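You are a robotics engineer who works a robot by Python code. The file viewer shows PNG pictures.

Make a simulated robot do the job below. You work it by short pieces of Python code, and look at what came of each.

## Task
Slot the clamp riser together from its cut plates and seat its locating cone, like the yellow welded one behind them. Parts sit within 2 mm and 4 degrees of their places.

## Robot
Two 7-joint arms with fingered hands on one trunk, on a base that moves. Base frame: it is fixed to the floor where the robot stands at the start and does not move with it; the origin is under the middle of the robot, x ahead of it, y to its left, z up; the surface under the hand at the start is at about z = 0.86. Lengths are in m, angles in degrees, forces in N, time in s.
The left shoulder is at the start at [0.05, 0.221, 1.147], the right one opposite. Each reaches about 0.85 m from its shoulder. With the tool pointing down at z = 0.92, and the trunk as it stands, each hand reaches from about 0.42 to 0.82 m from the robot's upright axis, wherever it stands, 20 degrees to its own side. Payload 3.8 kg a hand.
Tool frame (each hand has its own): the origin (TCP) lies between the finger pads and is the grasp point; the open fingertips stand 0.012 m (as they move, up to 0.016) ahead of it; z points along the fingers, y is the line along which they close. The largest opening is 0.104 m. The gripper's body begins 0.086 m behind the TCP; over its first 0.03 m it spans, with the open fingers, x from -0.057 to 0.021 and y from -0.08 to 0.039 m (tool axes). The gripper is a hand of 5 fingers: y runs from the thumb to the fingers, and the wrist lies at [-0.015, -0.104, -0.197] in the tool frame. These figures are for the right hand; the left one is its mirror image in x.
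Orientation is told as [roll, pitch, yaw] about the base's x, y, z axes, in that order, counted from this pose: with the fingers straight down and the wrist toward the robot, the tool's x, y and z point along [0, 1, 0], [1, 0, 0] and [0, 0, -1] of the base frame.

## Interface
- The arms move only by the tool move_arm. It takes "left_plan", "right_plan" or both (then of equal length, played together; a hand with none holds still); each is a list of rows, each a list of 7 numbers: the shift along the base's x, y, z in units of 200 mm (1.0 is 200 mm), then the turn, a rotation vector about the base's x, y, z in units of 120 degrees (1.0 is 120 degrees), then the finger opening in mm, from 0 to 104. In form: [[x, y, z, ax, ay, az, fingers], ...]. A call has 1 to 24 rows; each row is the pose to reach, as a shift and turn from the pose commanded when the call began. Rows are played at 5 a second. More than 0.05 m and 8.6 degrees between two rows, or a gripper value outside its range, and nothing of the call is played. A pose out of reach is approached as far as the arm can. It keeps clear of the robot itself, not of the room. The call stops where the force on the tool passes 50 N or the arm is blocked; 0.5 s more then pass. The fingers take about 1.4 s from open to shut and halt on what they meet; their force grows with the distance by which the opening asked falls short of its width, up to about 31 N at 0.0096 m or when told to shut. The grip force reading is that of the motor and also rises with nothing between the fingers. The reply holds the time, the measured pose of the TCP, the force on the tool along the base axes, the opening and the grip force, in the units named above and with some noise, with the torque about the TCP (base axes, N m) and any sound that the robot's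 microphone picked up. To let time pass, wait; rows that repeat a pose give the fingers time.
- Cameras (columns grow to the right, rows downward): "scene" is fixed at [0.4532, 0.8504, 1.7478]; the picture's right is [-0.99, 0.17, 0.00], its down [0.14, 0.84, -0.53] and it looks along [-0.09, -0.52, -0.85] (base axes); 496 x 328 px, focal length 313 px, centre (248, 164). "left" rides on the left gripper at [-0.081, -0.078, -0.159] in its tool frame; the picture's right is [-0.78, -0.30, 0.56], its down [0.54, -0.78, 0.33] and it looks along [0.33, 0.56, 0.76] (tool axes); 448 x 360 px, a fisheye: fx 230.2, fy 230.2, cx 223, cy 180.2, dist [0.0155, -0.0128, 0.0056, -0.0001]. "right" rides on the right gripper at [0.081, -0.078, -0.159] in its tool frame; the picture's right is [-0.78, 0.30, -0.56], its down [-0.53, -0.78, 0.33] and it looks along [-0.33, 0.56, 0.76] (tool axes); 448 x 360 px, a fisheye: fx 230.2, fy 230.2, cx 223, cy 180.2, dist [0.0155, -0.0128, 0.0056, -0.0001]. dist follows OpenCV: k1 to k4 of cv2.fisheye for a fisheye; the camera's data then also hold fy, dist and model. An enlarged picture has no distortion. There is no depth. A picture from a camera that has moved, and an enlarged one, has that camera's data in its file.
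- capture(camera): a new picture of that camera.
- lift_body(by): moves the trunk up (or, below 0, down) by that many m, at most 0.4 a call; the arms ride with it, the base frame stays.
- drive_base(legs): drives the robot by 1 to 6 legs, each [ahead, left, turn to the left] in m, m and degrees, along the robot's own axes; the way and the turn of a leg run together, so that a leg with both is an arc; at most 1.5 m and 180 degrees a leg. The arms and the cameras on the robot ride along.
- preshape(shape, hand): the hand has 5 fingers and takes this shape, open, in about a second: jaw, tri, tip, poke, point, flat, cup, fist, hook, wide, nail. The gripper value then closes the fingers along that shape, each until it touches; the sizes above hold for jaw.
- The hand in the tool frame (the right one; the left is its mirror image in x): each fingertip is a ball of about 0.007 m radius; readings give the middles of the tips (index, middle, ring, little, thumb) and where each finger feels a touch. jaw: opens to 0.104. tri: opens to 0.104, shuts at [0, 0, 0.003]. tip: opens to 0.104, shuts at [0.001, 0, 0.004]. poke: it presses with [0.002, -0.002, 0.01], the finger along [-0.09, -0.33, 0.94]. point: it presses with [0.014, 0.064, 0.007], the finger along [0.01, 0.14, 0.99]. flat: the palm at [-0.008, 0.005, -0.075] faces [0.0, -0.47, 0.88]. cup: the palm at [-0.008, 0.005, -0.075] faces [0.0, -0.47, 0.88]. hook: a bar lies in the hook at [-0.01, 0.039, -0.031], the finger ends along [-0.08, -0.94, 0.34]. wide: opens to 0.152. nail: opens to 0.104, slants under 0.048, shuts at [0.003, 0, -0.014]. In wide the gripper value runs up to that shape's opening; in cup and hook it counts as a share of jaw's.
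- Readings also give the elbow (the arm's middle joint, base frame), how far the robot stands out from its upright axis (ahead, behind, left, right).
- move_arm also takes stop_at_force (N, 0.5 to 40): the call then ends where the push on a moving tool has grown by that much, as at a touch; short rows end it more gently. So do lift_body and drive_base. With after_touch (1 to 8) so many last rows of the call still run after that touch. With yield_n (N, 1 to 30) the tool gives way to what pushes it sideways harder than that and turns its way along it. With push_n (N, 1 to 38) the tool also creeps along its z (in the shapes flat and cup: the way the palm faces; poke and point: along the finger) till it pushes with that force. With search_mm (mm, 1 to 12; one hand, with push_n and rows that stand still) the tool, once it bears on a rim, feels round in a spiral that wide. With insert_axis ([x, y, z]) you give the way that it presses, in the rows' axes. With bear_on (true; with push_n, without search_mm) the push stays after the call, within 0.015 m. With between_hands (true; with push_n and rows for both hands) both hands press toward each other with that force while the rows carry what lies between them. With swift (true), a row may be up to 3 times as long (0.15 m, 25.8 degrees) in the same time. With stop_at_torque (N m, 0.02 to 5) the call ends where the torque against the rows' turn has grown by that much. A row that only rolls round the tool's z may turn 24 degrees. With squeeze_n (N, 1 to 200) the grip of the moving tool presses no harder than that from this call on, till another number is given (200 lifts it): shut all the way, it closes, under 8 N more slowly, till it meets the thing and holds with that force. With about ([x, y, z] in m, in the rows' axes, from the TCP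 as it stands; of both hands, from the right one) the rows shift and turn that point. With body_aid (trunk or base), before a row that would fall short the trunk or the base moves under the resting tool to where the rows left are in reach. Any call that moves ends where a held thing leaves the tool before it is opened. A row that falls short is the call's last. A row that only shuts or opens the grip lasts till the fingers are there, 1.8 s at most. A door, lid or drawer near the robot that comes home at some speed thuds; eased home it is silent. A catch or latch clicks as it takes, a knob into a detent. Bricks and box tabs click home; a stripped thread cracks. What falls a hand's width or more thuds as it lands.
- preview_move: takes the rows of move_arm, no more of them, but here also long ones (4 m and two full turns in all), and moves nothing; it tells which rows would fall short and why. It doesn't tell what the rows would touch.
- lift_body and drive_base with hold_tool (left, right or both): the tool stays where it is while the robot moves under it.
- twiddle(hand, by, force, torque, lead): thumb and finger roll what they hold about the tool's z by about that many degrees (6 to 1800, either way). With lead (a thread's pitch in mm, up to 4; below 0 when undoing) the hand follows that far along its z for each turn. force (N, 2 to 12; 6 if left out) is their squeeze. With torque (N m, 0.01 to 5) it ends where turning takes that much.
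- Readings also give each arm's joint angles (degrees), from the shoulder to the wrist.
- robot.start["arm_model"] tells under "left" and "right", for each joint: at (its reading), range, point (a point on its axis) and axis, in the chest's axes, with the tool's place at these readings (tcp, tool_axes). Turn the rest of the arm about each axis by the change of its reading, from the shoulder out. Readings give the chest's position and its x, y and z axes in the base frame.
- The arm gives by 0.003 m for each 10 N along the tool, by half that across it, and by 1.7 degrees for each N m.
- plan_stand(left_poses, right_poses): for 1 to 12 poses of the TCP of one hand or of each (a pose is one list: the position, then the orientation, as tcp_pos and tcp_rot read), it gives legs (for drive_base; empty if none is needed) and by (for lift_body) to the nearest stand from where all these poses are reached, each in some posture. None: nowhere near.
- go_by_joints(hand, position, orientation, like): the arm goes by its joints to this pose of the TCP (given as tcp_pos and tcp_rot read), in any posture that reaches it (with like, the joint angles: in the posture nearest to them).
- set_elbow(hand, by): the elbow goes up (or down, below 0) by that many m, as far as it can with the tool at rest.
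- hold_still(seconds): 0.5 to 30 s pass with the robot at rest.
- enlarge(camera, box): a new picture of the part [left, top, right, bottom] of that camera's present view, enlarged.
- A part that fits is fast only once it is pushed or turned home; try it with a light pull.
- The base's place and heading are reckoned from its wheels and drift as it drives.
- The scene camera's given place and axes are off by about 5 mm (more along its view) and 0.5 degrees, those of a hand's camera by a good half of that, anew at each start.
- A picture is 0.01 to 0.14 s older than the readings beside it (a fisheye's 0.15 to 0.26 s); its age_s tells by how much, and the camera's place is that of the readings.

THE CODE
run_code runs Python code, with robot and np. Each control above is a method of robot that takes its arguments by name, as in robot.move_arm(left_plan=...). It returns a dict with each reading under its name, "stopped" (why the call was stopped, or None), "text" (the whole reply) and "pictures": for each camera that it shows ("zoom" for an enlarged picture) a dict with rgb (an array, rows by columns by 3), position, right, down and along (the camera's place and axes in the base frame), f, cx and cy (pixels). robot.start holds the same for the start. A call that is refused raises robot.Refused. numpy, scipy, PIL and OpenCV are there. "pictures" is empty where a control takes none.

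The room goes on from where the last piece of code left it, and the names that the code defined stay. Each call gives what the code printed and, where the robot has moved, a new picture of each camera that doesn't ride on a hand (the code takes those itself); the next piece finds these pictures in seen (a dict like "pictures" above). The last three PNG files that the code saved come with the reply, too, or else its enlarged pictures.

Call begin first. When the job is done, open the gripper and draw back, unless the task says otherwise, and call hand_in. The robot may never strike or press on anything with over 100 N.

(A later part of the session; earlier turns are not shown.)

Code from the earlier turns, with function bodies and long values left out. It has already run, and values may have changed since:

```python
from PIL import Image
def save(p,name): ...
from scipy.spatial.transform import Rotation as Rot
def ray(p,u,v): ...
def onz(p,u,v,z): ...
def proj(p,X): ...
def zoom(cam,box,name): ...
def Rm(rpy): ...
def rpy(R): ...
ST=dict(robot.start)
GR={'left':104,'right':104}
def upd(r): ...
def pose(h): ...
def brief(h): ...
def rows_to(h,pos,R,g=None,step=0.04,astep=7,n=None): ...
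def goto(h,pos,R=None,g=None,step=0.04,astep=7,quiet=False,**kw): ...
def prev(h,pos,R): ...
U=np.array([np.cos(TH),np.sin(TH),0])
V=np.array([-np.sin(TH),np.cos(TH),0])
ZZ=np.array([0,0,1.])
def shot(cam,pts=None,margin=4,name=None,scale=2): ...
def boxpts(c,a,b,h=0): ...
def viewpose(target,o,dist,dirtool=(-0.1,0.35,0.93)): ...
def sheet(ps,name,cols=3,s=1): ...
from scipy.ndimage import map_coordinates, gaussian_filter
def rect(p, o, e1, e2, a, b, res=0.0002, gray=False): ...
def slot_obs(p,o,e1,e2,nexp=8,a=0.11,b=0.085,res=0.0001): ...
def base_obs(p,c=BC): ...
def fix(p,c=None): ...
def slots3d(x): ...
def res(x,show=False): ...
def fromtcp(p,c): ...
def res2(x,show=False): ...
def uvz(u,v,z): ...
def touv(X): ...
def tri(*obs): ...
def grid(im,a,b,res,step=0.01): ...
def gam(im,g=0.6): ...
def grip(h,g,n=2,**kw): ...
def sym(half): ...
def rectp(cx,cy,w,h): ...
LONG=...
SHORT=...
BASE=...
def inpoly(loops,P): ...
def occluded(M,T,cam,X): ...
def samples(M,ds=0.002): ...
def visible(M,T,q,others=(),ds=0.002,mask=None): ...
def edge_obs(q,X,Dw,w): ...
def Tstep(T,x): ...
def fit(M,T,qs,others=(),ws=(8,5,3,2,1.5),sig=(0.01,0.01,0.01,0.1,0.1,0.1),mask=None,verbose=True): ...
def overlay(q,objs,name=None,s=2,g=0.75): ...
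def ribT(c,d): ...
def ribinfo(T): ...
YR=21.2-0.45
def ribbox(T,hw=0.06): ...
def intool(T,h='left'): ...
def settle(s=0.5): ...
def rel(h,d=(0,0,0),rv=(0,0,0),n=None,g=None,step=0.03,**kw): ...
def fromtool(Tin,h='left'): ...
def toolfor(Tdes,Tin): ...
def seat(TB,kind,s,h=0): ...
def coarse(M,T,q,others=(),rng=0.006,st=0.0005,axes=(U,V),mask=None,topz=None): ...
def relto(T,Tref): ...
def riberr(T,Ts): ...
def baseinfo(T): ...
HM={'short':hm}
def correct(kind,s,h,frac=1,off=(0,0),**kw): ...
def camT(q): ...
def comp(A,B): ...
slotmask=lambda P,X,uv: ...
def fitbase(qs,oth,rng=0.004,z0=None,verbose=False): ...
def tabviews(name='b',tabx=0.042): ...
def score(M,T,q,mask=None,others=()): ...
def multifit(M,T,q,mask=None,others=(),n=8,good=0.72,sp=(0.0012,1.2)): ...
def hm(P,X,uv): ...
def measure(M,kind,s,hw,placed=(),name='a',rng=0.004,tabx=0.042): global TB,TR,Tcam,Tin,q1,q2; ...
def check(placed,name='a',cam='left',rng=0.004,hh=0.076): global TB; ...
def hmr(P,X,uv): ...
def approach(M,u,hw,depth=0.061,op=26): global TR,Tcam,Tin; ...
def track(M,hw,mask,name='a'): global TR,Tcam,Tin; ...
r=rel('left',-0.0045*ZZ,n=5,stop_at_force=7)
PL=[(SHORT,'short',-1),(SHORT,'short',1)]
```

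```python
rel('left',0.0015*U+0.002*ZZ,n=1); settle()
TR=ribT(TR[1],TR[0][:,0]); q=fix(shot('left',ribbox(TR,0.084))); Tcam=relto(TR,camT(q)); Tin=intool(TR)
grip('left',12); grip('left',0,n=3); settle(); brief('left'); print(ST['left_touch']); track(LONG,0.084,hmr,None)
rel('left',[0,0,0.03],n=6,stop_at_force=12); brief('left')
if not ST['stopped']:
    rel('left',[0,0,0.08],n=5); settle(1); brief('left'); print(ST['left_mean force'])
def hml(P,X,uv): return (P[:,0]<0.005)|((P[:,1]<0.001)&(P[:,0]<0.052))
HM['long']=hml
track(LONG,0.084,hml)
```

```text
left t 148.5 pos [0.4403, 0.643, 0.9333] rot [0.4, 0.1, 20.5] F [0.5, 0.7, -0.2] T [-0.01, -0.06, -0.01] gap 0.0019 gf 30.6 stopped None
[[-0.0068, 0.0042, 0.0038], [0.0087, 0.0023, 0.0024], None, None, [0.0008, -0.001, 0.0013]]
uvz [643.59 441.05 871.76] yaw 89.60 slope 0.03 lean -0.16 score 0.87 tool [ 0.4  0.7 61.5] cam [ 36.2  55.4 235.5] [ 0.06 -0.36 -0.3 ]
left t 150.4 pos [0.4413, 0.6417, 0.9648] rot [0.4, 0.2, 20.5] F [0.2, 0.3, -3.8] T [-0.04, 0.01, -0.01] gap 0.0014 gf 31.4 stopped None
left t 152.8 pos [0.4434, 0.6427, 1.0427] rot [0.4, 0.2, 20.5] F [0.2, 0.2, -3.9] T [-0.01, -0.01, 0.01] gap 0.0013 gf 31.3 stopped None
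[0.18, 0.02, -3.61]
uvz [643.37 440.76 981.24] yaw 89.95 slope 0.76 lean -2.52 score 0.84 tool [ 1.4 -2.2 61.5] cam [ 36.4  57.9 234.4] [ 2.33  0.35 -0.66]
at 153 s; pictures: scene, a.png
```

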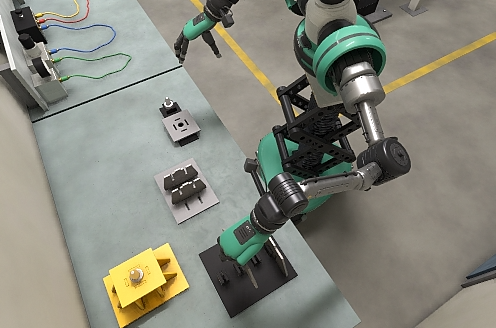

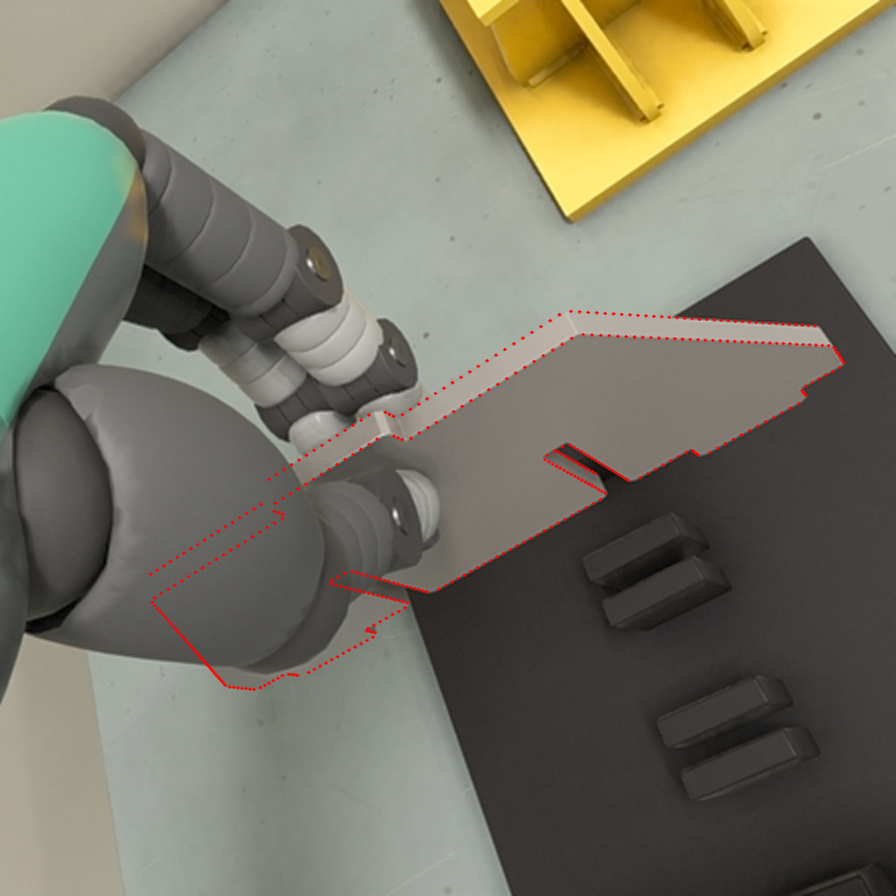

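```python
TB=(np.stack([U,V,ZZ],1)@Rot.from_rotvec([0,0,0.2],degrees=True).as_matrix(),uvz(0.6655,0.140,0.866))
P,R=toolfor(seat(TB,'long',1,0.115),Tin); print(P,rpy(R),prev('left',P,R).split('\n')[0])
goto('left',P,R,step=0.02,astep=5); settle(); print(ST['left_joint angles'])
CR=np.array([0.081,-0.078,-0.159])
tg=uvz(0.665,0.14,0.93)
for o in ([0,0,50],[0,0,70],[0,-15,60],[0,-25,50],[0,-25,70],[0,-35,60]):
    for cam in (uvz(0.66,-0.16,1.17),uvz(0.56,-0.16,1.17)):
        R=Rm(o); P=cam-R@CR; d=R.T@(tg-cam); d/=np.linalg.norm(d)
        print(o,touv(P),d,np.degrees(np.arccos(d@[-0.33,0.56,0.76])).round(),prev('right',P,R).split('\n')[0][:90])
```

```text
[0.5905 0.3781 1.0425] [-0.3332 -2.3309 20.7425] every row is in reach
left t 156.7 pos [0.5892, 0.3782, 1.0441] rot [-0.4, -2.1, 21.0] F [0.5, 1.2, -3.4] T [-0.03, -0.02, -0.03] gap 0.0012 gf 30.8 stopped None
[-29.9, 120.4, 37.6, 96.7, 81.4, -57.6, 56.4]
[0, 0, 50] [ 0.7674 -0.1934  1.011 ] [0.678  0.3876 0.6246] 62.0 right hand would fall short: row 7, 8, 9 (row 7: joint 7 at its end (1 is at the shoulder)
[0, 0, 50] [ 0.6674 -0.1934  1.011 ] [0.5331 0.5939 0.6026] 52.0 right hand would fall short: row 7, 8 (row 7: joint 7 at its end (1 is at the shoulder); s
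[0, 0, 70] [ 0.7723 -0.1547  1.011 ] [0.5045 0.5961 0.6246] 50.0 right hand would fall short: row 7, 8, 9, 10, 11 (row 7: joint 7 at its end (1 is at the s
[0, 0, 70] [ 0.6723 -0.1547  1.011 ] [0.2978 0.7404 0.6026] 39.0 right hand would fall short: row 8, 9, 10, 11 (row 8: joint 7 at its end (1 is at the shou
[0, -15, 60] [ 0.8015 -0.1501  1.0366] [0.6004 0.3207 0.7326] 57.0 right hand would fall short: row 6, 7, 8, 9 (row 6: joint 7 at its end (1 is at the should
[0, -15, 60] [ 0.7015 -0.1501  1.0366] [0.4218 0.4984 0.7574] 44.0 right hand would fall short: row 7, 8, 9 (row 7: joint 7 at its end (1 is at the shoulder)
[0, -25, 50] [ 0.8199 -0.1646  1.0589] [0.678  0.0873 0.7299] 68.0 right hand would fall short: row 8, 9, 10 (row 8: joint 7 at its end (1 is at the shoulder
[0, -25, 50] [ 0.7199 -0.1646  1.0589] [0.5331 0.2836 0.7971] 54.0 right hand would fall short: row 7, 8 (row 7: joint 7 at its end (1 is at the shoulder); s
[0, -25, 70] [ 0.8118 -0.1096  1.0589] [0.5045 0.2762 0.818 ] 52.0 right hand would fall short: row 7, 8, 9, 10, 11 (row 7: joint 7 at its end (1 is at the s
[0, -25, 70] [ 0.7118 -0.1096  1.0589] [0.2978 0.4164 0.859 ] 38.0 right hand would fall short: row 8, 9, 10, 11 (row 8: joint 7 at its end (1 is at the shou
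[0, -35, 60] [ 0.8316 -0.1259  1.0845] [0.6004 0.0508 0.7981] 64.0 right hand would fall short: row 7, 8, 9, 10 (row 7: joint 7 at its end (1 is at the shoul
[0, -35, 60] [ 0.7316 -0.1259  1.0845] [0.4218 0.2093 0.8822] 50.0 right hand would fall short: row 9, 10 (row 9: joint 7 at its end (1 is at the shoulder);
at 157 s; pictures: scene
```

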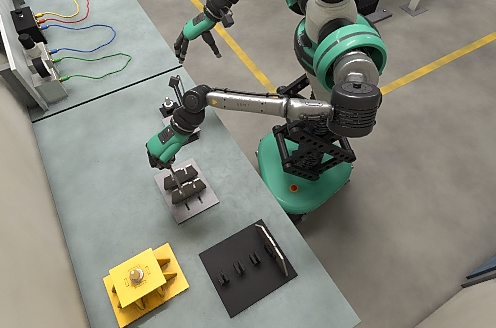

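```python
track(LONG,0.084,hml,None)
t,R=pose('left')
qs=fix(shot('scene',boxpts(t,0.06,0.08,0.05),margin=2,name='b'))
sc,Ts=multifit(LONG,TR,qs,lambda P,X,uv:P[:,0]>0.03,n=3); print(ribinfo(Ts),sc)
a=rect(qs,t+0.009*V,-U,ZZ,0.07,0.06,0.000125); Image.fromarray(grid(gam(a),0.07,0.06,0.000125)).save('a.png')
q=fix(shot('left',boxpts(t,0.04,0.02,0.04)))
a=rect(q,t+R@[-0.016,0,0],R[:,1],-R[:,2],0.06,0.05,0.000125); Image.fromarray(grid(gam(a),0.06,0.05,0.000125)).save('c.png')
```

```text
uvz [687.99 141.34 982.36] yaw 89.31 slope -0.53 lean -0.86 score 0.78 tool [ 2.5 -0.4 61.8] cam [ 36.9  58.4 235. ] [ 2.96 -0.13  0.47]
uvz [685.49 141.72 983.47] yaw 89.03 slope -0.22 lean -2.76 0.5987763325687155
at 157 s; pictures: b.png, a.png, c.png
```

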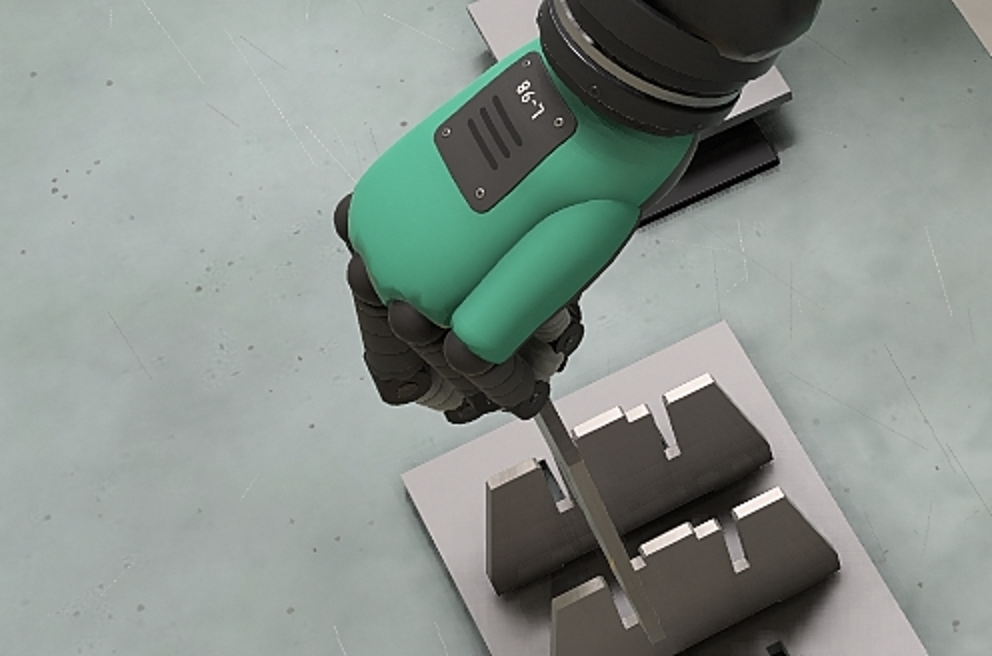

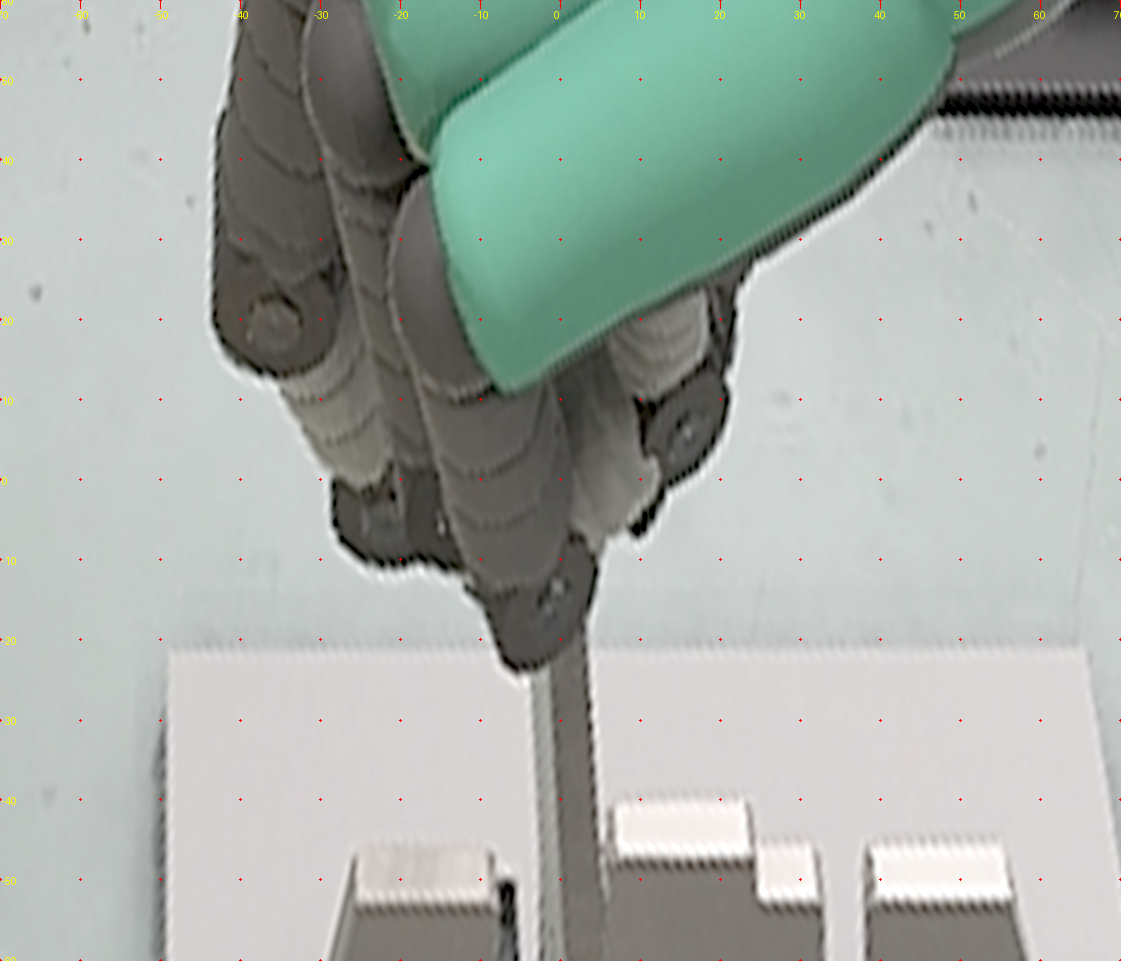

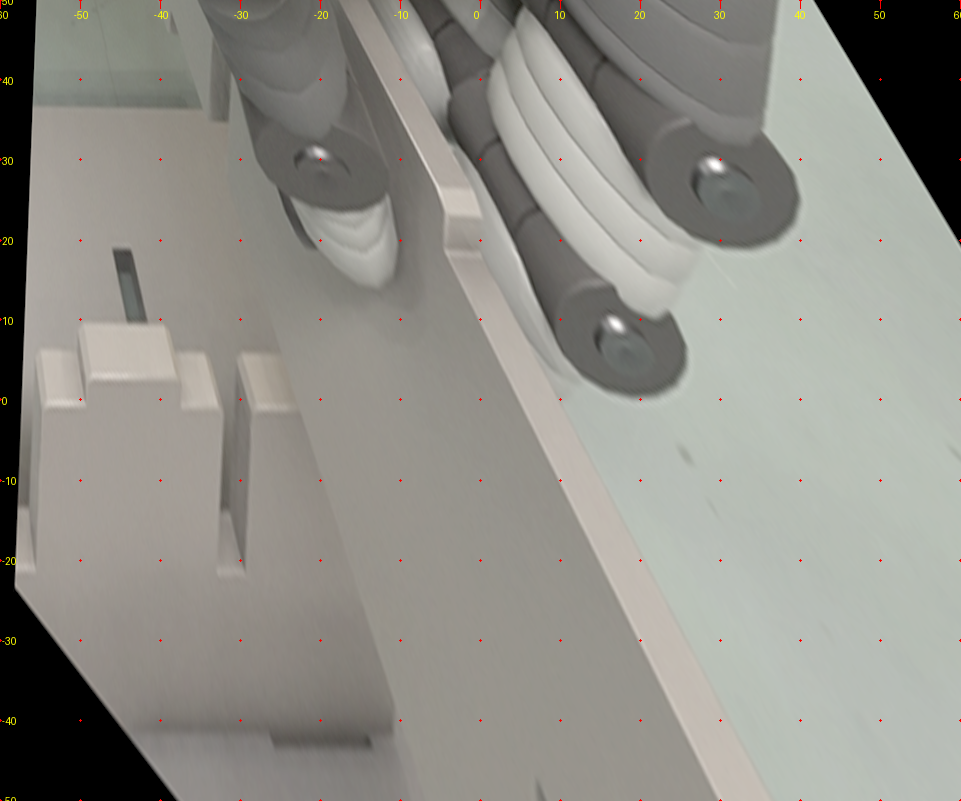

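```python
def fitasm(parts,T,qs,others=(),ws=(3,2,1.5),sig=(0.01,0.01,0.002,0.005,0.005,0.02),pmask=None):
    # parts: list of (M,Trel,mask)
    T0=T; x=np.zeros(6); sig=np.array(sig)
    for w in ws:
      for it in range(2):
        T=Tstep(T0,x); ob=[]
        for q in qs:
            for i,(M,Tr,mk) in enumerate(parts):
                oth=list(others)+[(m,comp(T,tr)) for j,(m,tr,_) in enumerate(parts) if j!=i and m is not BASE]
                P,D,f1,f2=visible(M,comp(T,Tr),q,oth,mask=mk)
                if len(P)==0: continue
                wid=np.abs(f1)*(M['z'][1]-M['z'][0])*q['f']/np.linalg.norm(q['position']-T[1]); k=~((f1>0)&(wid<2.5)); P=P[k]@Tr[0].T+Tr[1]; D=D[k]@Tr[0].T
                if len(P)==0: continue
                X=P@T[0].T+T[1]
                if pmask is not None: k=pmask(q,X); P=P[k];D=D[k];X=X[k]
                if len(P)==0: continue
                e,n,ok=edge_obs(q,X,D@T[0].T,w); ob.append((q,P[ok],e[ok],n[ok],len(ok)))
        def f(x):
            R,t=Tstep(T0,x); return np.concatenate([((proj(q,P@R.T+t)-e)*n).sum(1) for q,P,e,n,_ in ob if len(P)])
        for _ in range(4):
            r=f(x); J=np.stack([(f(x+1e-6*np.eye(6)[j])-r)/1e-6 for j in range(6)],1); W=1/(1+(r/(0.2*w))**2)
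            H=J.T@(J*W[:,None])+np.diag(1/sig**2); x=x-np.linalg.solve(H,J.T@(W*r)+x/sig**2)
    r=f(x); return Tstep(T0,x),np.exp(-0.5*(r/0.4)**2).sum()/sum(o[4] for o in ob)
I4=(np.eye(3),np.zeros(3))
topm=lambda P,X,uv:P[:,2]>-1e-6
upm=lambda P,X,uv:P[:,1]>0.001
OFF={('short',-1):(0.00025,0.0005),('short',1):(-0.00045,0.0002)}
def ptrel(k,s):
    T=seat(I4,k,s); o=OFF.get((k,s),(0,0)); return (T[0],T[1]+T[0]@[o[0],0,o[1]])
def parts(): return [(BASE,I4,topm)]+[(m,ptrel(k,s),upm) for m,k,s in PL]
HANDPOLY=np.array([(0,120),(160,130),(200,160),(232,180),(243,200),(247,235),(232,255),(215,268),(150,268),(120,310),(120,360),(0,360)],float)
def handmask(q,X):
    if q['cam']!='left': return np.ones(len(X),bool)
    f=dict(q); f.update(f=230.2,fy=230.2,cx=223.,cy=180.2,dist=np.array([0.0155,-0.0128,0.0056,-0.0001]))
    return ~inpoly([HANDPOLY],proj(f,X))
def fitbase(qs,oth,rng=0.004):
    T=(Rot.from_rotvec([0,0,Rot.from_matrix(TB[0]).as_rotvec()[2]]).as_matrix(),np.r_[TB[1][:2],0.8663]); q=qs[-1]
    # coarse search on all parts
    Xs=[];Ds=[]; ps=parts()
    for i,(M,Tr,mk) in enumerate(ps):
        Tw=comp(T,Tr); P,D,_,_=visible(M,Tw,q,list(oth)+[(m,comp(T,tr)) for j,(m,tr,_) in enumerate(ps) if j!=i and j>0],mask=mk)
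        Xs.append(P@Tw[0].T+Tw[1]); Ds.append(D@Tw[0].T)
    X=np.concatenate(Xs); D=np.concatenate(Ds); k=handmask(q,X); X=X[k]; D=D[k]
    uv=proj(q,X); d=proj(q,X+D*1e-4)-uv; d/=np.linalg.norm(d,axis=1)[:,None]; n=np.stack([-d[:,1],d[:,0]],1)
    g=gam(q['rgb'],0.8).astype(np.float32)[...,0]; gx=gaussian_filter(g,1.0,order=(0,1)); gy=gaussian_filter(g,1.0,order=(1,0)); best=(-1,None)
    for a in np.arange(-rng,rng+1e-9,0.0005):
        for b in np.arange(-rng,rng+1e-9,0.0005):
            o=a*U+b*V; w=proj(q,X+o)-0.5; C=[w[:,1],w[:,0]]
            s=np.minimum(np.abs(map_coordinates(gx,C,order=1)*n[:,0]+map_coordinates(gy,C,order=1)*n[:,1]),10).sum()
            if s>best[0]: best=(s,o)
    return fitasm(ps,(T[0],T[1]+best[1]),qs,oth,pmask=handmask)
def measure(M,kind,s,hw,name='a',rng=0.004):
    global TB,Tin,TR,Tcam,q1,q2
    T=fromtool(Tin); q1=fix(shot('left',ribbox(T,hw))); q2=fix(shot('left',np.r_[boxpts(TB[1],0.07,0.095,0.0),boxpts(TB[1],0.044,0.028,0.076)],margin=1))
    T=comp(camT(q1),Tcam); pl=[(m,comp(TB,tr)) for m,tr,_ in parts()]
    sc,TR=multifit(M,T,q1,HM[kind],pl[1:],n=5); Tin=intool(TR); Tcam=relto(TR,camT(q1))
    TB,sb=fitbase([q1,q2],[(M,TR)],rng)
    R,t,txt=riberr(TR,seat(TB,kind,s)); print(txt,'|',baseinfo(TB),'scores %.2f %.2f'%(sc,sb))
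    f=lambda x,y:((t+R@[x,y,0])*1000-[x*1000,0,0]).round(2)
    print('   tabs',f(-0.059,-0.007),f(0.059,-0.007),'notch tops',f(-0.028,0.035),f(0.028,0.035),'cam',(Tcam[1]*1000).round(1),Rot.from_matrix(Tin[0]@np.array([[1,0,0],[0,0,-1],[0,1,0.]])).as_rotvec(degrees=True).round(2))
    if name:
        objs=[(M,TR)]+[(m,comp(TB,tr)) for m,tr,_ in parts()]
        sheet([overlay(q1,objs,s=1.6),overlay(q2,objs,s=1.6)],name,cols=2)
    return R,t
P,R=toolfor(seat(TB,'long',-1,0.115),Tin); goto('left',P,R,step=0.015); 
P,R=toolfor(seat(TB,'long',-1,0.088),Tin); goto('left',P,R,step=0.01,stop_at_force=3); settle()
measure(LONG,'long',-1,0.084,rng=0.005);
```

```text
left t 158.5 pos [0.5481, 0.3613, 1.0408] rot [0.1, -3.3, 21.9] F [-0.6, 1.3, -3.0] T [0.0, -0.02, 0.02] gap 0.0012 gf 31.2 stopped None
left t 160.0 pos [0.5472, 0.3572, 1.0164] rot [0.4, -2.7, 21.9] F [-0.8, 0.8, -3.3] T [0.02, -0.01, 0.0] gap 0.0012 gf 31.4 stopped None
along -2.35 up 88.92 across -4.95 | lean 0.67 yaw -0.27 slope 0.06 | base uvz [667.19 139.51 866.93] rot [-0.12  0.06  0.23] scores 0.80 0.81
   tabs [-2.34 81.87 -5.31] [-2.34 81.98 -4.75] notch tops [ -2.39 123.89  -4.67] [ -2.39 123.95  -4.4 ] cam [ 37.1  58.8 234.6] [ 3.43 -0.47  0.75]
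at 161 s; pictures: scene, a.png
```

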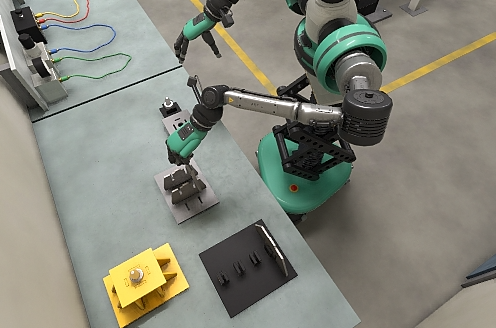

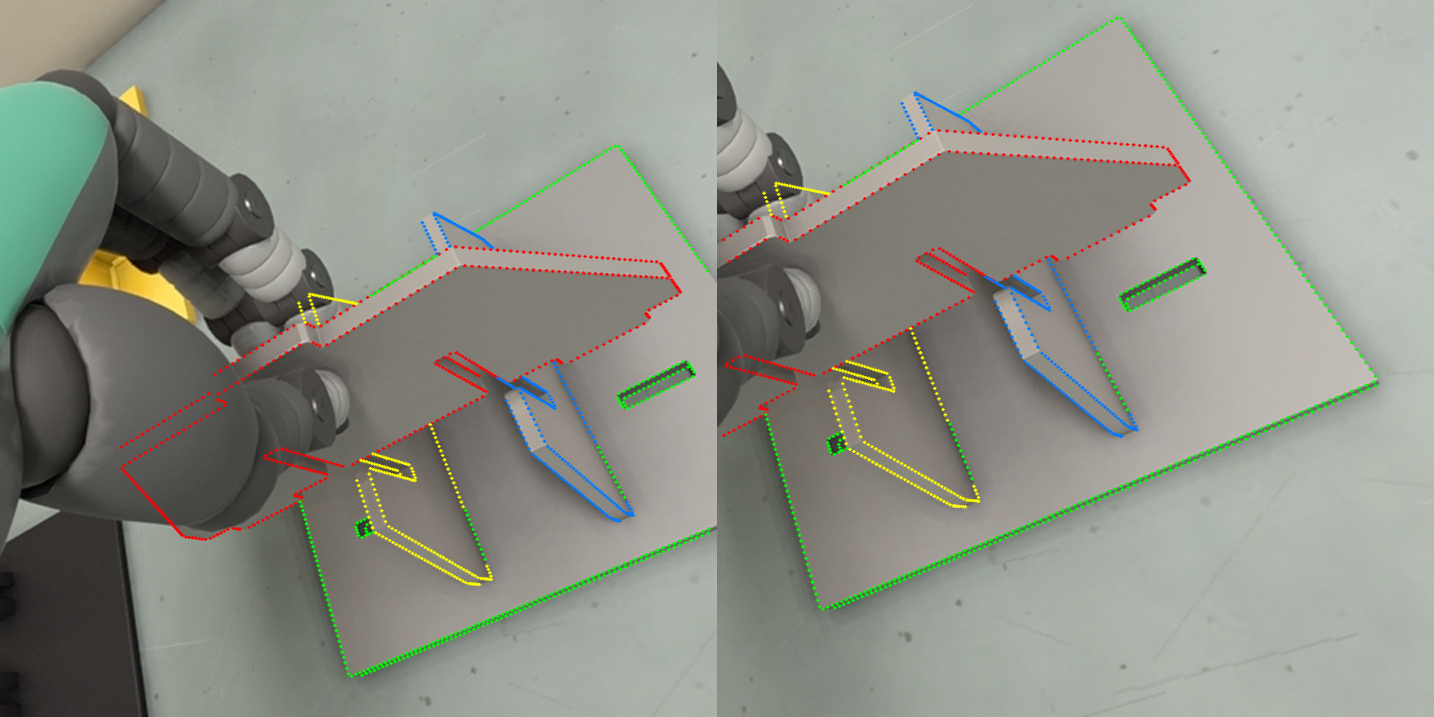

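```python
correct('long',-1,0.080,off=(-0.0003,0),stop_at_force=3); measure(LONG,'long',-1,0.084,name=None)
correct('long',-1,0.073,off=(-0.0003,0),stop_at_force=3); measure(LONG,'long',-1,0.084)
def crossviews(s,name='b',hz=0.070):
    ims=[]
    for v in(-0.028,0.028):
        c=TB[1]+TB[0]@[s*0.022,v,hz]; ims.append(gam(shot('left',boxpts(c,0.014,0.014,0.0))['rgb'],0.7))
    c=TB[1]+TB[0]@[s*0.022,0.028,hz]; ims.append(gam(shot('scene',boxpts(c,0.03,0.06,0.0))['rgb'],0.7))
    sheet(ims,name,cols=3,s=1)
crossviews(-1)
```

```text
moved [ 4.23  2.1  -8.95] [ 0.19 -0.65  0.27] stopped None F [0.25, 0.32, -4.25]
along 0.49 up 80.41 across 0.90 | lean -0.18 yaw -0.32 slope -0.19 | base uvz [666.31 138.99 865.46] rot [0.05 0.1  0.19] scores 0.77 0.80
   tabs [ 0.46 73.61  0.59] [ 0.46 73.2   1.24] notch tops [  0.6  115.5    0.64] [  0.6  115.31   0.95] cam [ 37.   58.8 234.3] [ 3.52 -0.17  0.92]
  moved [-0.71 -0.99 -7.41] [0.12 0.23 0.32] stopped None F [0.52, -0.11, -4.07]
along -1.26 up 73.29 across -1.09 | lean 0.33 yaw 0.21 slope -0.07 | base uvz [667.66 139.36 866.3 ] rot [-0.02 -0.04  0.13] scores 0.81 0.79
   tabs [-1.27 66.37 -0.91] [-1.27 66.22 -1.35] notch tops [ -1.22 108.33  -0.78] [ -1.22 108.26  -0.99] cam [ 37.1  58.8 234.4] [ 3.39 -0.42  1.06]
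at 163 s; pictures: scene, a.png, b.png
```

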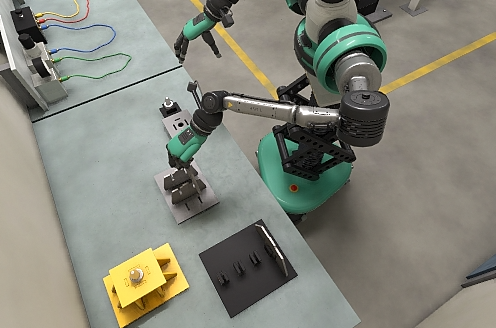

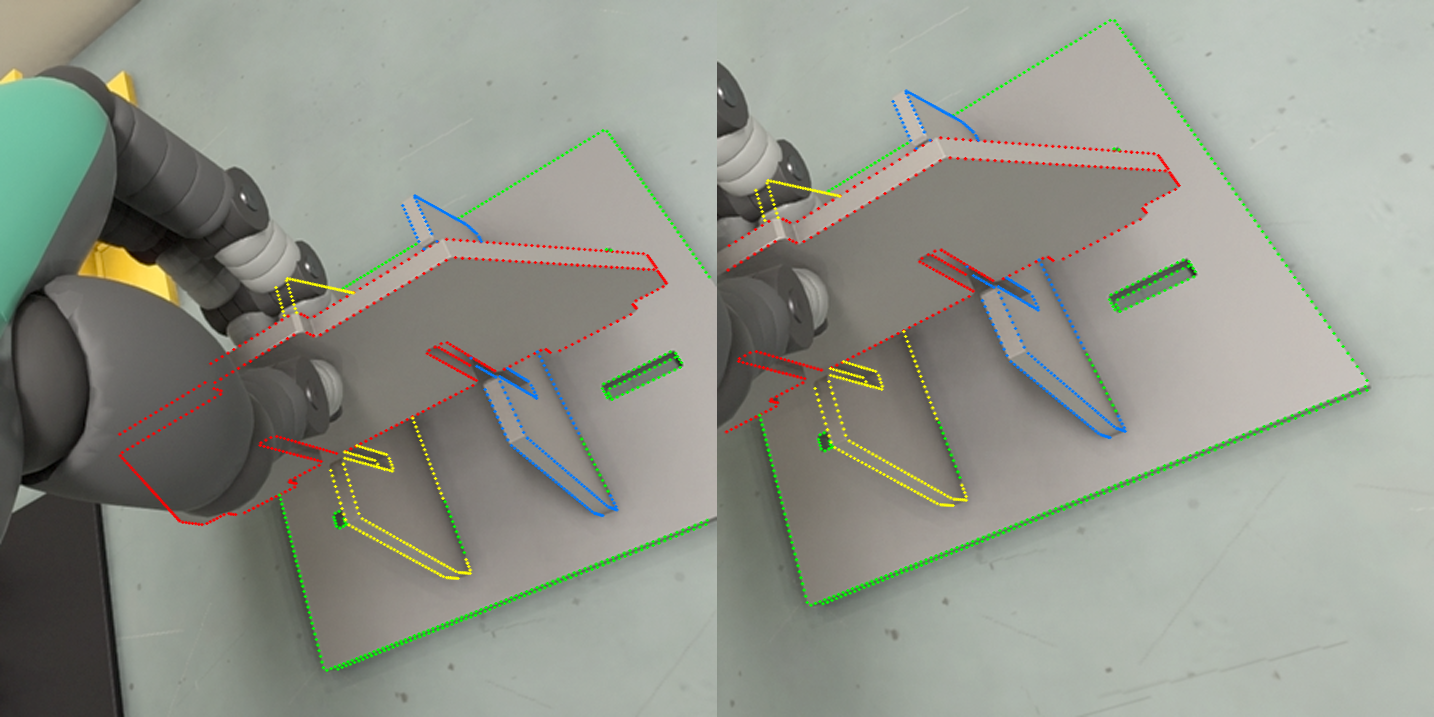

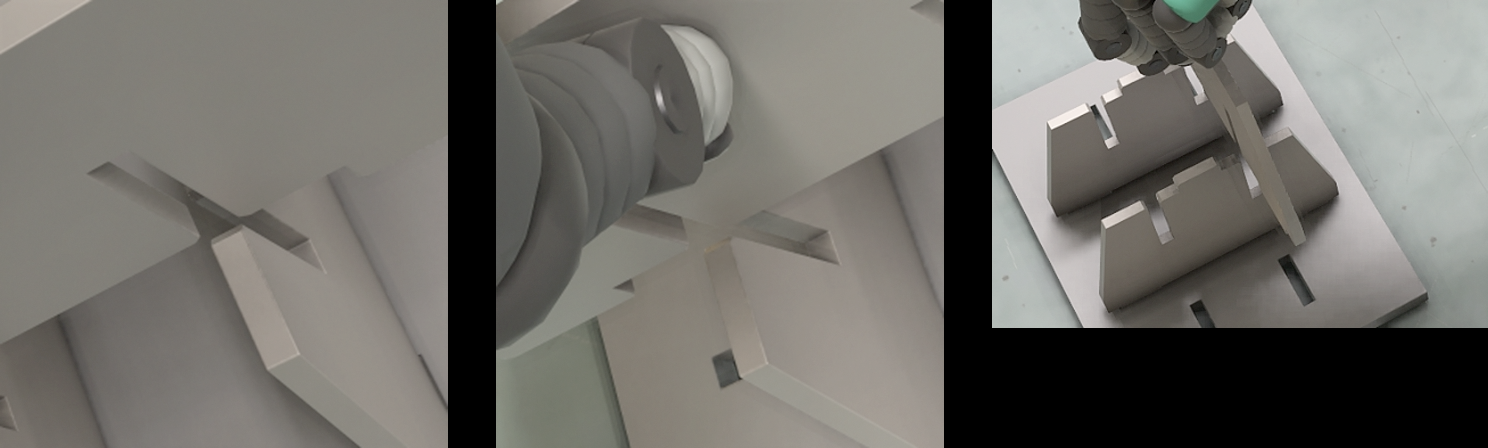

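```python
def corr2(kind,s,h,gain=0.6,rgain=0.8,off=(0,0),n=None,**kw):
    Td=seat(TB,kind,s,h); Td=(Td[0],Td[1]+Td[0]@[off[0],0,off[1]])
    rv=Rot.from_matrix(Td[0]@TR[0].T).as_rotvec(degrees=True)*rgain
    e=Td[1]-TR[1]; e=e*[gain,gain,1]; t,_=pose('left')
    d=e+(Rot.from_rotvec(rv,degrees=True).apply(t-TR[1])-(t-TR[1]))
    if n is None: n=max(2,int(np.ceil(np.linalg.norm(d)/0.003)))
    r=rel('left',d,rv,n=n,**kw); st=r['stopped']; settle()
    print('  moved',(touv(e)*1000).round(2),rv.round(2),'stopped',st,'F',touv(ST['left_mean force']).round(2)); return st
for k in range(4):
    corr2('long',-1,0.072,off=(-0.0003,0),stop_at_force=3); R_,t_=measure(LONG,'long',-1,0.084,name=None)
    if abs(t_[0]+0.0003)<0.0006 and abs(t_[2])<0.0005:
        corr2('long',-1,0.062,gain=0.3,off=(-0.0003,0),stop_at_force=3); measure(LONG,'long',-1,0.084); break
crossviews(-1)
```

```text
moved [ 0.65  0.58 -1.29] [ 0.15 -0.23 -0.17] stopped None F [ 0.07 -0.13 -3.7 ]
along -0.20 up 71.35 across 0.72 | lean -0.28 yaw 0.21 slope 0.01 | base uvz [666.55 140.06 866.05] rot [-0.02  0.02  0.12] scores 0.79 0.79
   tabs [-0.2  64.35  0.96] [-0.2  64.35  0.54] notch tops [ -0.21 106.35   0.64] [ -0.21 106.35   0.44] cam [ 37.1  58.8 234.3] [ 3.43 -0.54  0.98]
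  moved [-0.43 -0.06  0.65] [-0.09  0.21 -0.16] stopped None F [-0.24 -0.31 -3.86]
along 0.38 up 72.42 across 0.34 | lean -0.08 yaw -0.28 slope -0.00 | base uvz [664.96 137.51 866.26] rot [-0.06  0.3   0.1 ] scores 0.79 0.77
   tabs [ 0.38 65.42  0.06] [ 0.38 65.41  0.65] notch tops [  0.38 107.42   0.15] [  0.38 107.42   0.43] cam [ 37.1  58.8 234.4] [ 3.51 -0.49  0.99]
  moved [-0.21 -0.41 -0.42] [-0.02  0.06  0.23] stopped None F [ 0.12  0.42 -4.07]
along -0.04 up 71.84 across 0.03 | lean 0.17 yaw -0.04 slope 0.00 | base uvz [666.13 138.49 866.25] rot [-0.03  0.04  0.2 ] scores 0.80 0.79
   tabs [-0.03 64.84 -0.03] [-0.03 64.84  0.05] notch tops [ -0.04 106.84   0.12] [ -0.04 106.84   0.15] cam [ 37.1  58.9 234.4] [ 3.5  -0.45  0.85]
  moved [-0.01 -0.08 -9.84] [ 0.05 -0.13  0.03] stopped None F [-0.3   0.08 -3.89]
along -0.89 up 61.62 across -0.94 | lean 1.76 yaw -2.96 slope -1.49 | base uvz [666.72 138.2  866.42] rot [ 0.41 -0.35  0.31] scores 0.83 0.67
   tabs [-0.96 56.22 -4.18] [-1.16 53.04  1.86] notch tops [ 0.04 97.35 -1.27] [-0.05 95.84  1.59] cam [ 39.   59.1 233.3] [ 4.62 -1.67  3.63]
at 169 s; pictures: scene, a.png, b.png
```

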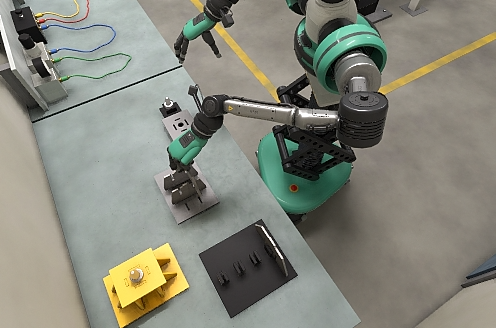

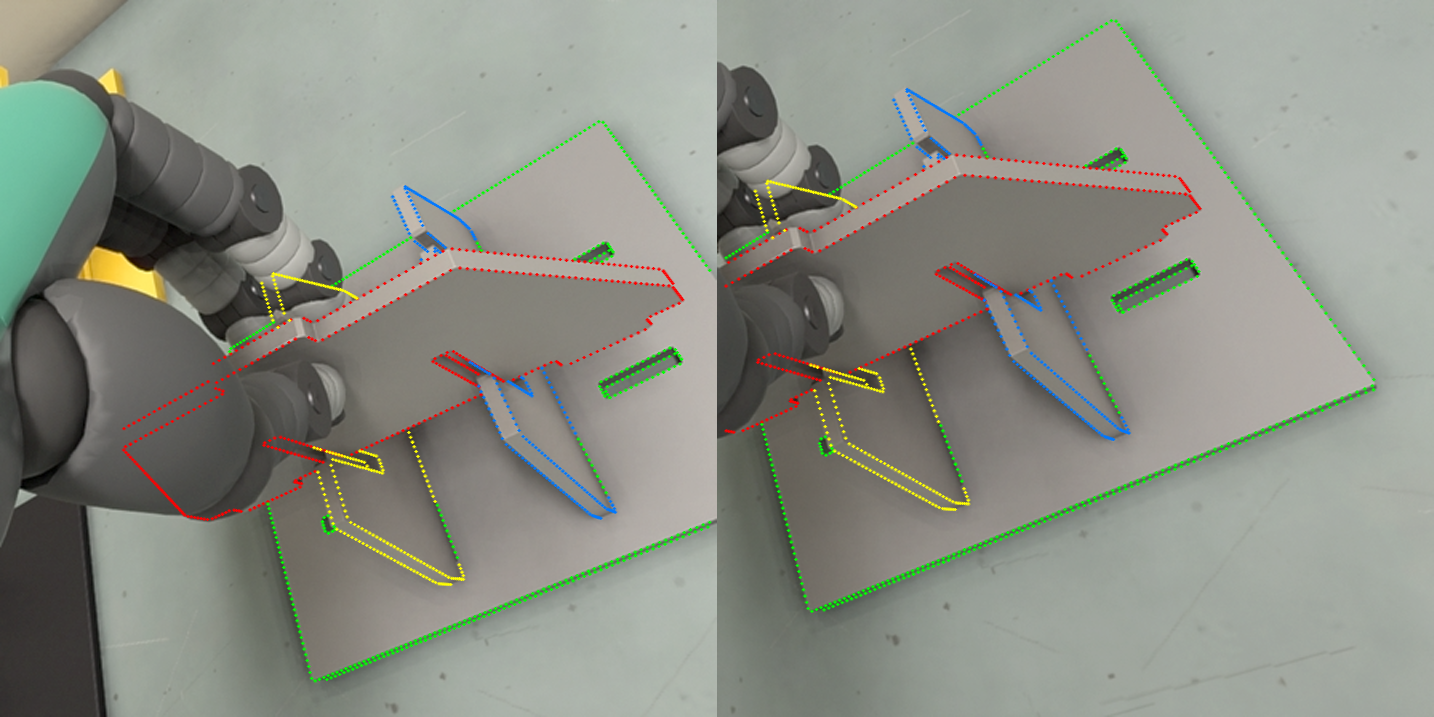

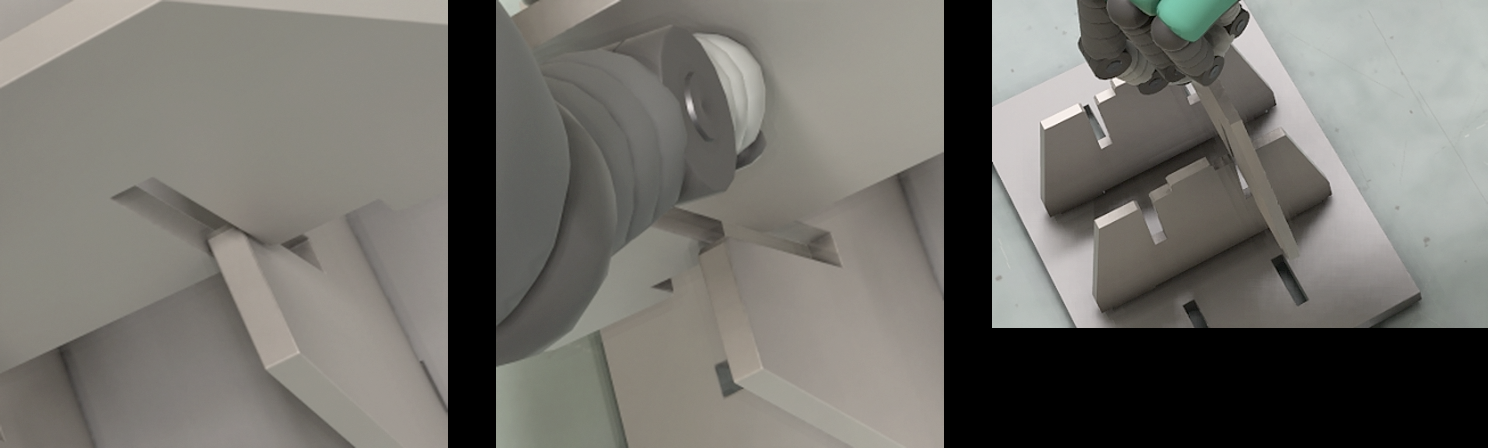

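```python
print(ST['left_fingertips'],ST['left_touch'])
corr2('long',-1,0.061,gain=0.6,rgain=0.9,off=(-0.0003,0),n=3,stop_at_force=3); measure(LONG,'long',-1,0.084,name=None)
corr2('long',-1,0.048,gain=0.6,off=(-0.0003,0),stop_at_force=3); measure(LONG,'long',-1,0.084); crossviews(-1)
```

```text
[[-0.0093, 0.0069, 0.0038], [0.0101, 0.0067, 0.0037], [0.0249, -0.0051, -0.066], [0.0372, -0.0048, -0.0712], [0.0022, -0.0059, 0.0018]] [[-0.0089, 0.0031, 0.0031], [0.0101, 0.0028, 0.0023], None, None, [0.0019, -0.0021, 0.003]]
  moved [ 0.56  0.36 -0.61] [ 1.82 -1.01  2.66] stopped None F [ 0.4  -0.   -3.79]
along -0.59 up 61.41 across -0.45 | lean -0.73 yaw -0.11 slope 0.95 | base uvz [666.55 140.15 865.99] rot [ 0.06 -0.08  0.23] scores 0.77 0.76
   tabs [-0.46 53.44 -0.47] [-0.48 55.38 -0.26] notch tops [-1.16 95.94 -0.95] [-1.17 96.86 -0.85] cam [ 38.   59.2 233.8] [ 4.   -0.87  3.67]
  moved [  0.28   0.18 -13.41] [-0.92  0.27  0.08] stopped None F [ 0.97  0.33 -3.46]
along 6.35 up 37.22 across 7.14 | lean -1.97 yaw 2.59 slope -1.58 | base uvz [666.45 138.83 866.14] rot [-0.04  0.01  0.23] scores 0.39 0.74
   tabs [ 6.25 31.91 10.02] [ 6.08 28.54  4.74] notch tops [ 7.33 72.98  7.16] [ 7.25 71.39  4.66] cam [ 37.8  61.2 249. ] [ 2.38 -2.72  0.93]
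at 173 s; pictures: scene, a.png, b.png
```

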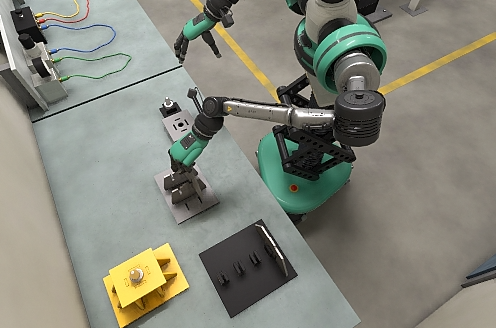

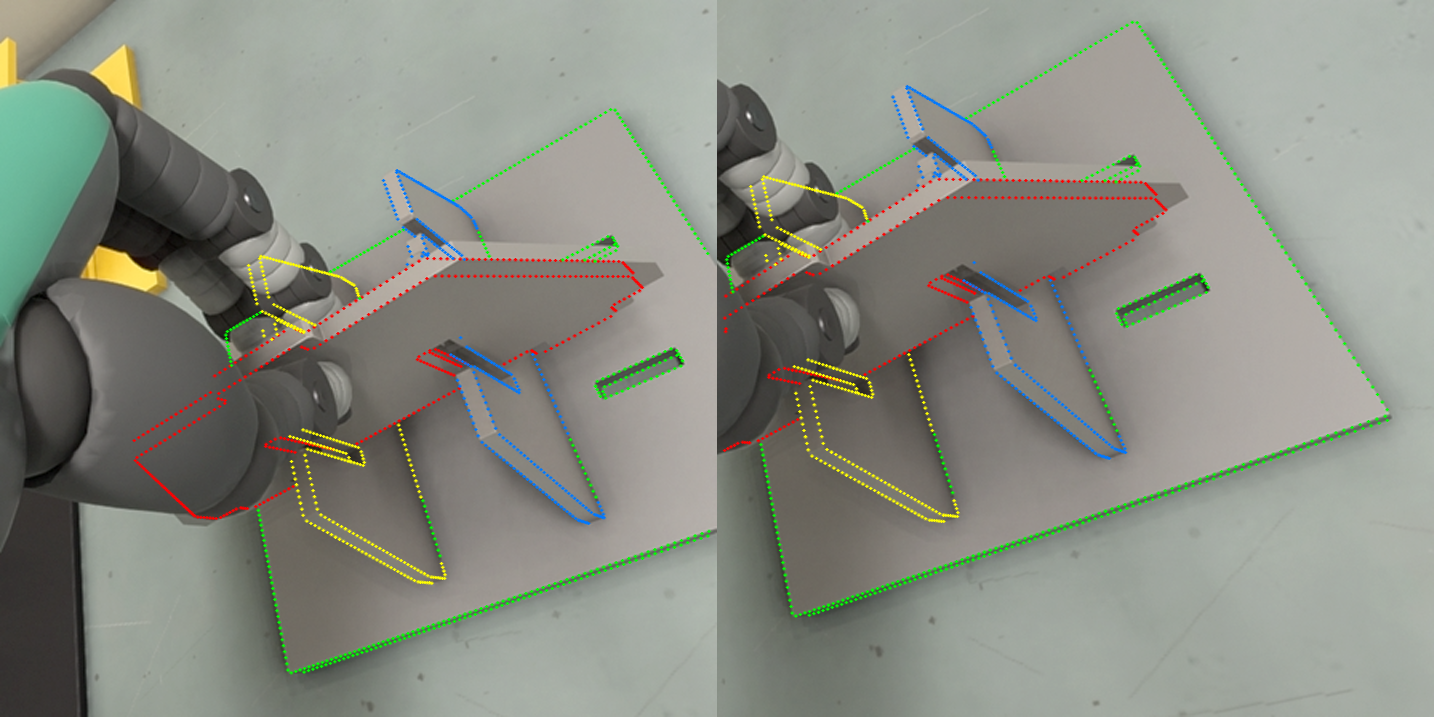

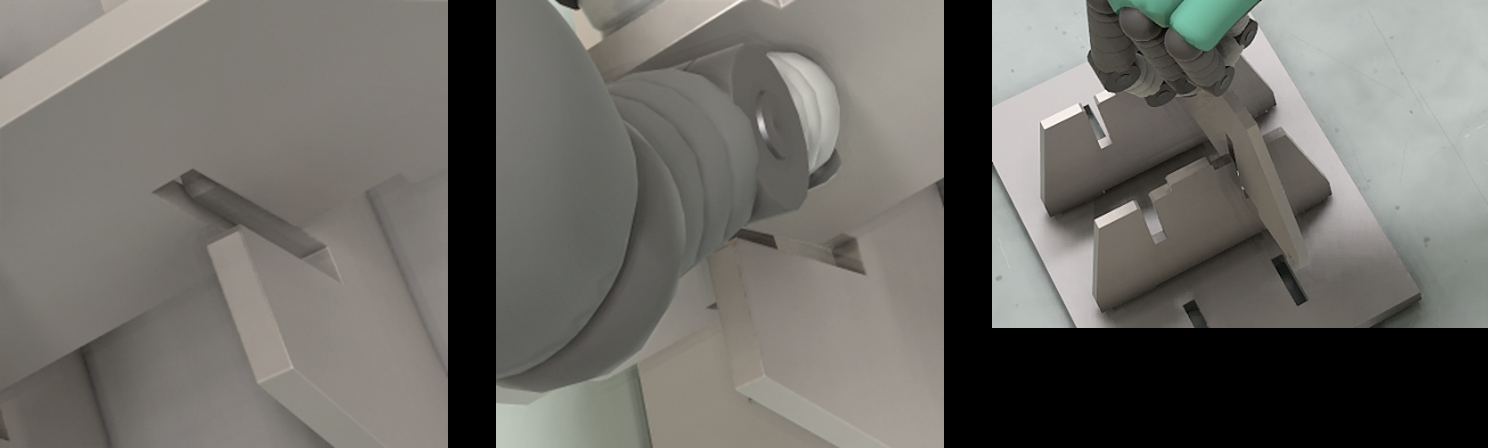

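```python
def gradscore(q,X,D,cap=10):
    if 'gx' not in q:
        g=gam(q['rgb'],0.8).astype(np.float32); q['gx']=gaussian_filter(g,(1.3,1.3,0),order=(0,1,0)); q['gy']=gaussian_filter(g,(1.3,1.3,0),order=(1,0,0))
    uv=proj(q,X); d=proj(q,X+D*1e-4)-uv; d/=np.linalg.norm(d,axis=1)[:,None]; C=[uv[:,1]-0.5,uv[:,0]-0.5]
    return np.sqrt(np.minimum(np.abs(-map_coordinates(q['gx'][...,0],C,order=1)*d[:,1]+map_coordinates(q['gy'][...,0],C,order=1)*d[:,0]),cap)).mean()
def gripsearch(M,T,q,mask,others=(),piv=(0,0.058,0),ra=(8,4,3),nb=6):
    P,D,_,_=visible(M,T,q,others,mask=mask); piv=np.array(piv); out=[]
    for a in np.arange(-ra[0],ra[0]+.1,1):
        for b in np.arange(-ra[1],ra[1]+.1,1):
            for c in np.arange(-ra[2],ra[2]+.1,1.5):
                for dz in(-0.001,0,0.001):
                    Rr=Rot.from_rotvec([a,b,c],degrees=True).as_matrix(); T1=comp(T,(Rr,piv-Rr@piv+[0,0,dz]))
                    out.append((gradscore(q,P@T1[0].T+T1[1],D@T1[0].T),T1))
    out.sort(key=lambda o:-o[0]); best=None
    for s0,T1 in out[:nb]:
        T1=fit(M,T1,[q],others,mask=mask,verbose=False,ws=(6,4,2.5,1.5)); s=score(M,T1,q,mask,others)
        if best is None or s>best[0]: best=(s,T1)
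    return best
def measure(M,kind,s,hw,name='a',rng=0.004):
    global TB,Tin,TR,Tcam,q1,q2
    T=fromtool(Tin); q1=fix(shot('left',ribbox(T,hw))); q2=fix(shot('left',np.r_[boxpts(TB[1],0.07,0.095,0.0),boxpts(TB[1],0.044,0.028,0.076)],margin=1))
    T=comp(camT(q1),Tcam); pl=[(m,comp(TB,tr)) for m,tr,_ in parts()]
    sc,T1=multifit(M,T,q1,HM[kind],pl[1:],n=2)
    if sc<0.72:
        s2,T2=gripsearch(M,T,q1,HM[kind],pl[1:])
        if s2>sc: sc,T1=s2,T2
    TR=T1
    if sc>0.55: Tin=intool(TR); Tcam=relto(TR,camT(q1))
    else: print('BAD FIT')
    TB,sb=fitbase([q1,q2],[(M,TR)],rng)
    R,t,txt=riberr(TR,seat(TB,kind,s)); print(txt,'|',baseinfo(TB),'scores %.2f %.2f'%(sc,sb))
    f=lambda x,y:((t+R@[x,y,0])*1000-[x*1000,0,0]).round(2)
    print('   tabs',f(-0.059,-0.007),f(0.059,-0.007),'notch tops',f(-0.028,0.035),f(0.028,0.035),'cam',(Tcam[1]*1000).round(1),Rot.from_matrix(Tin[0]@np.array([[1,0,0],[0,0,-1],[0,1,0.]])).as_rotvec(degrees=True).round(2))
    if name:
        objs=[(M,TR)]+[(m,comp(TB,tr)) for m,tr,_ in parts()]
        sheet([overlay(q1,objs,s=1.6),overlay(q2,objs,s=1.6)],name,cols=2)
    return R,t
Rt=Rot.from_rotvec([4,-0.87,3.67],degrees=True).as_matrix()@np.array([[1,0,0],[0,0,-1],[0,1,0.]]).T
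Tcam=(camT(q1)[0].T@pose('left')[1]@Rt,np.array([0.038,0.0592,0.2338])); Tin=intool(comp(camT(q1),Tcam))
measure(LONG,'long',-1,0.084); print(ST['left_fingertips'],ST['left_touch'],ST['left_gripper_force'])
```

```text
along -0.34 up 48.33 across 2.92 | lean -3.47 yaw 3.89 slope 1.10 | base uvz [666.44 138.85 866.19] rot [-0.03  0.01  0.24] scores 0.82 0.79
   tabs [-0.04 40.34  7.37] [-0.33 42.35 -0.69] notch tops [-1.01 82.78  2.74] [-1.14 83.73 -1.08] cam [ 37.3  57.  236. ] [ 0.82 -0.03 -0.28]
[[-0.0072, 0.0069, 0.0034], [0.0092, 0.0075, 0.0037], [0.0249, -0.0051, -0.066], [0.0372, -0.0048, -0.0712], [0.0002, -0.0069, 0.0037]] [[-0.0066, 0.0031, 0.0029], [0.0092, 0.0034, 0.0043], None, None, [0.0006, -0.0022, 0.003]] 30.8
at 173 s; pictures: a.png
```

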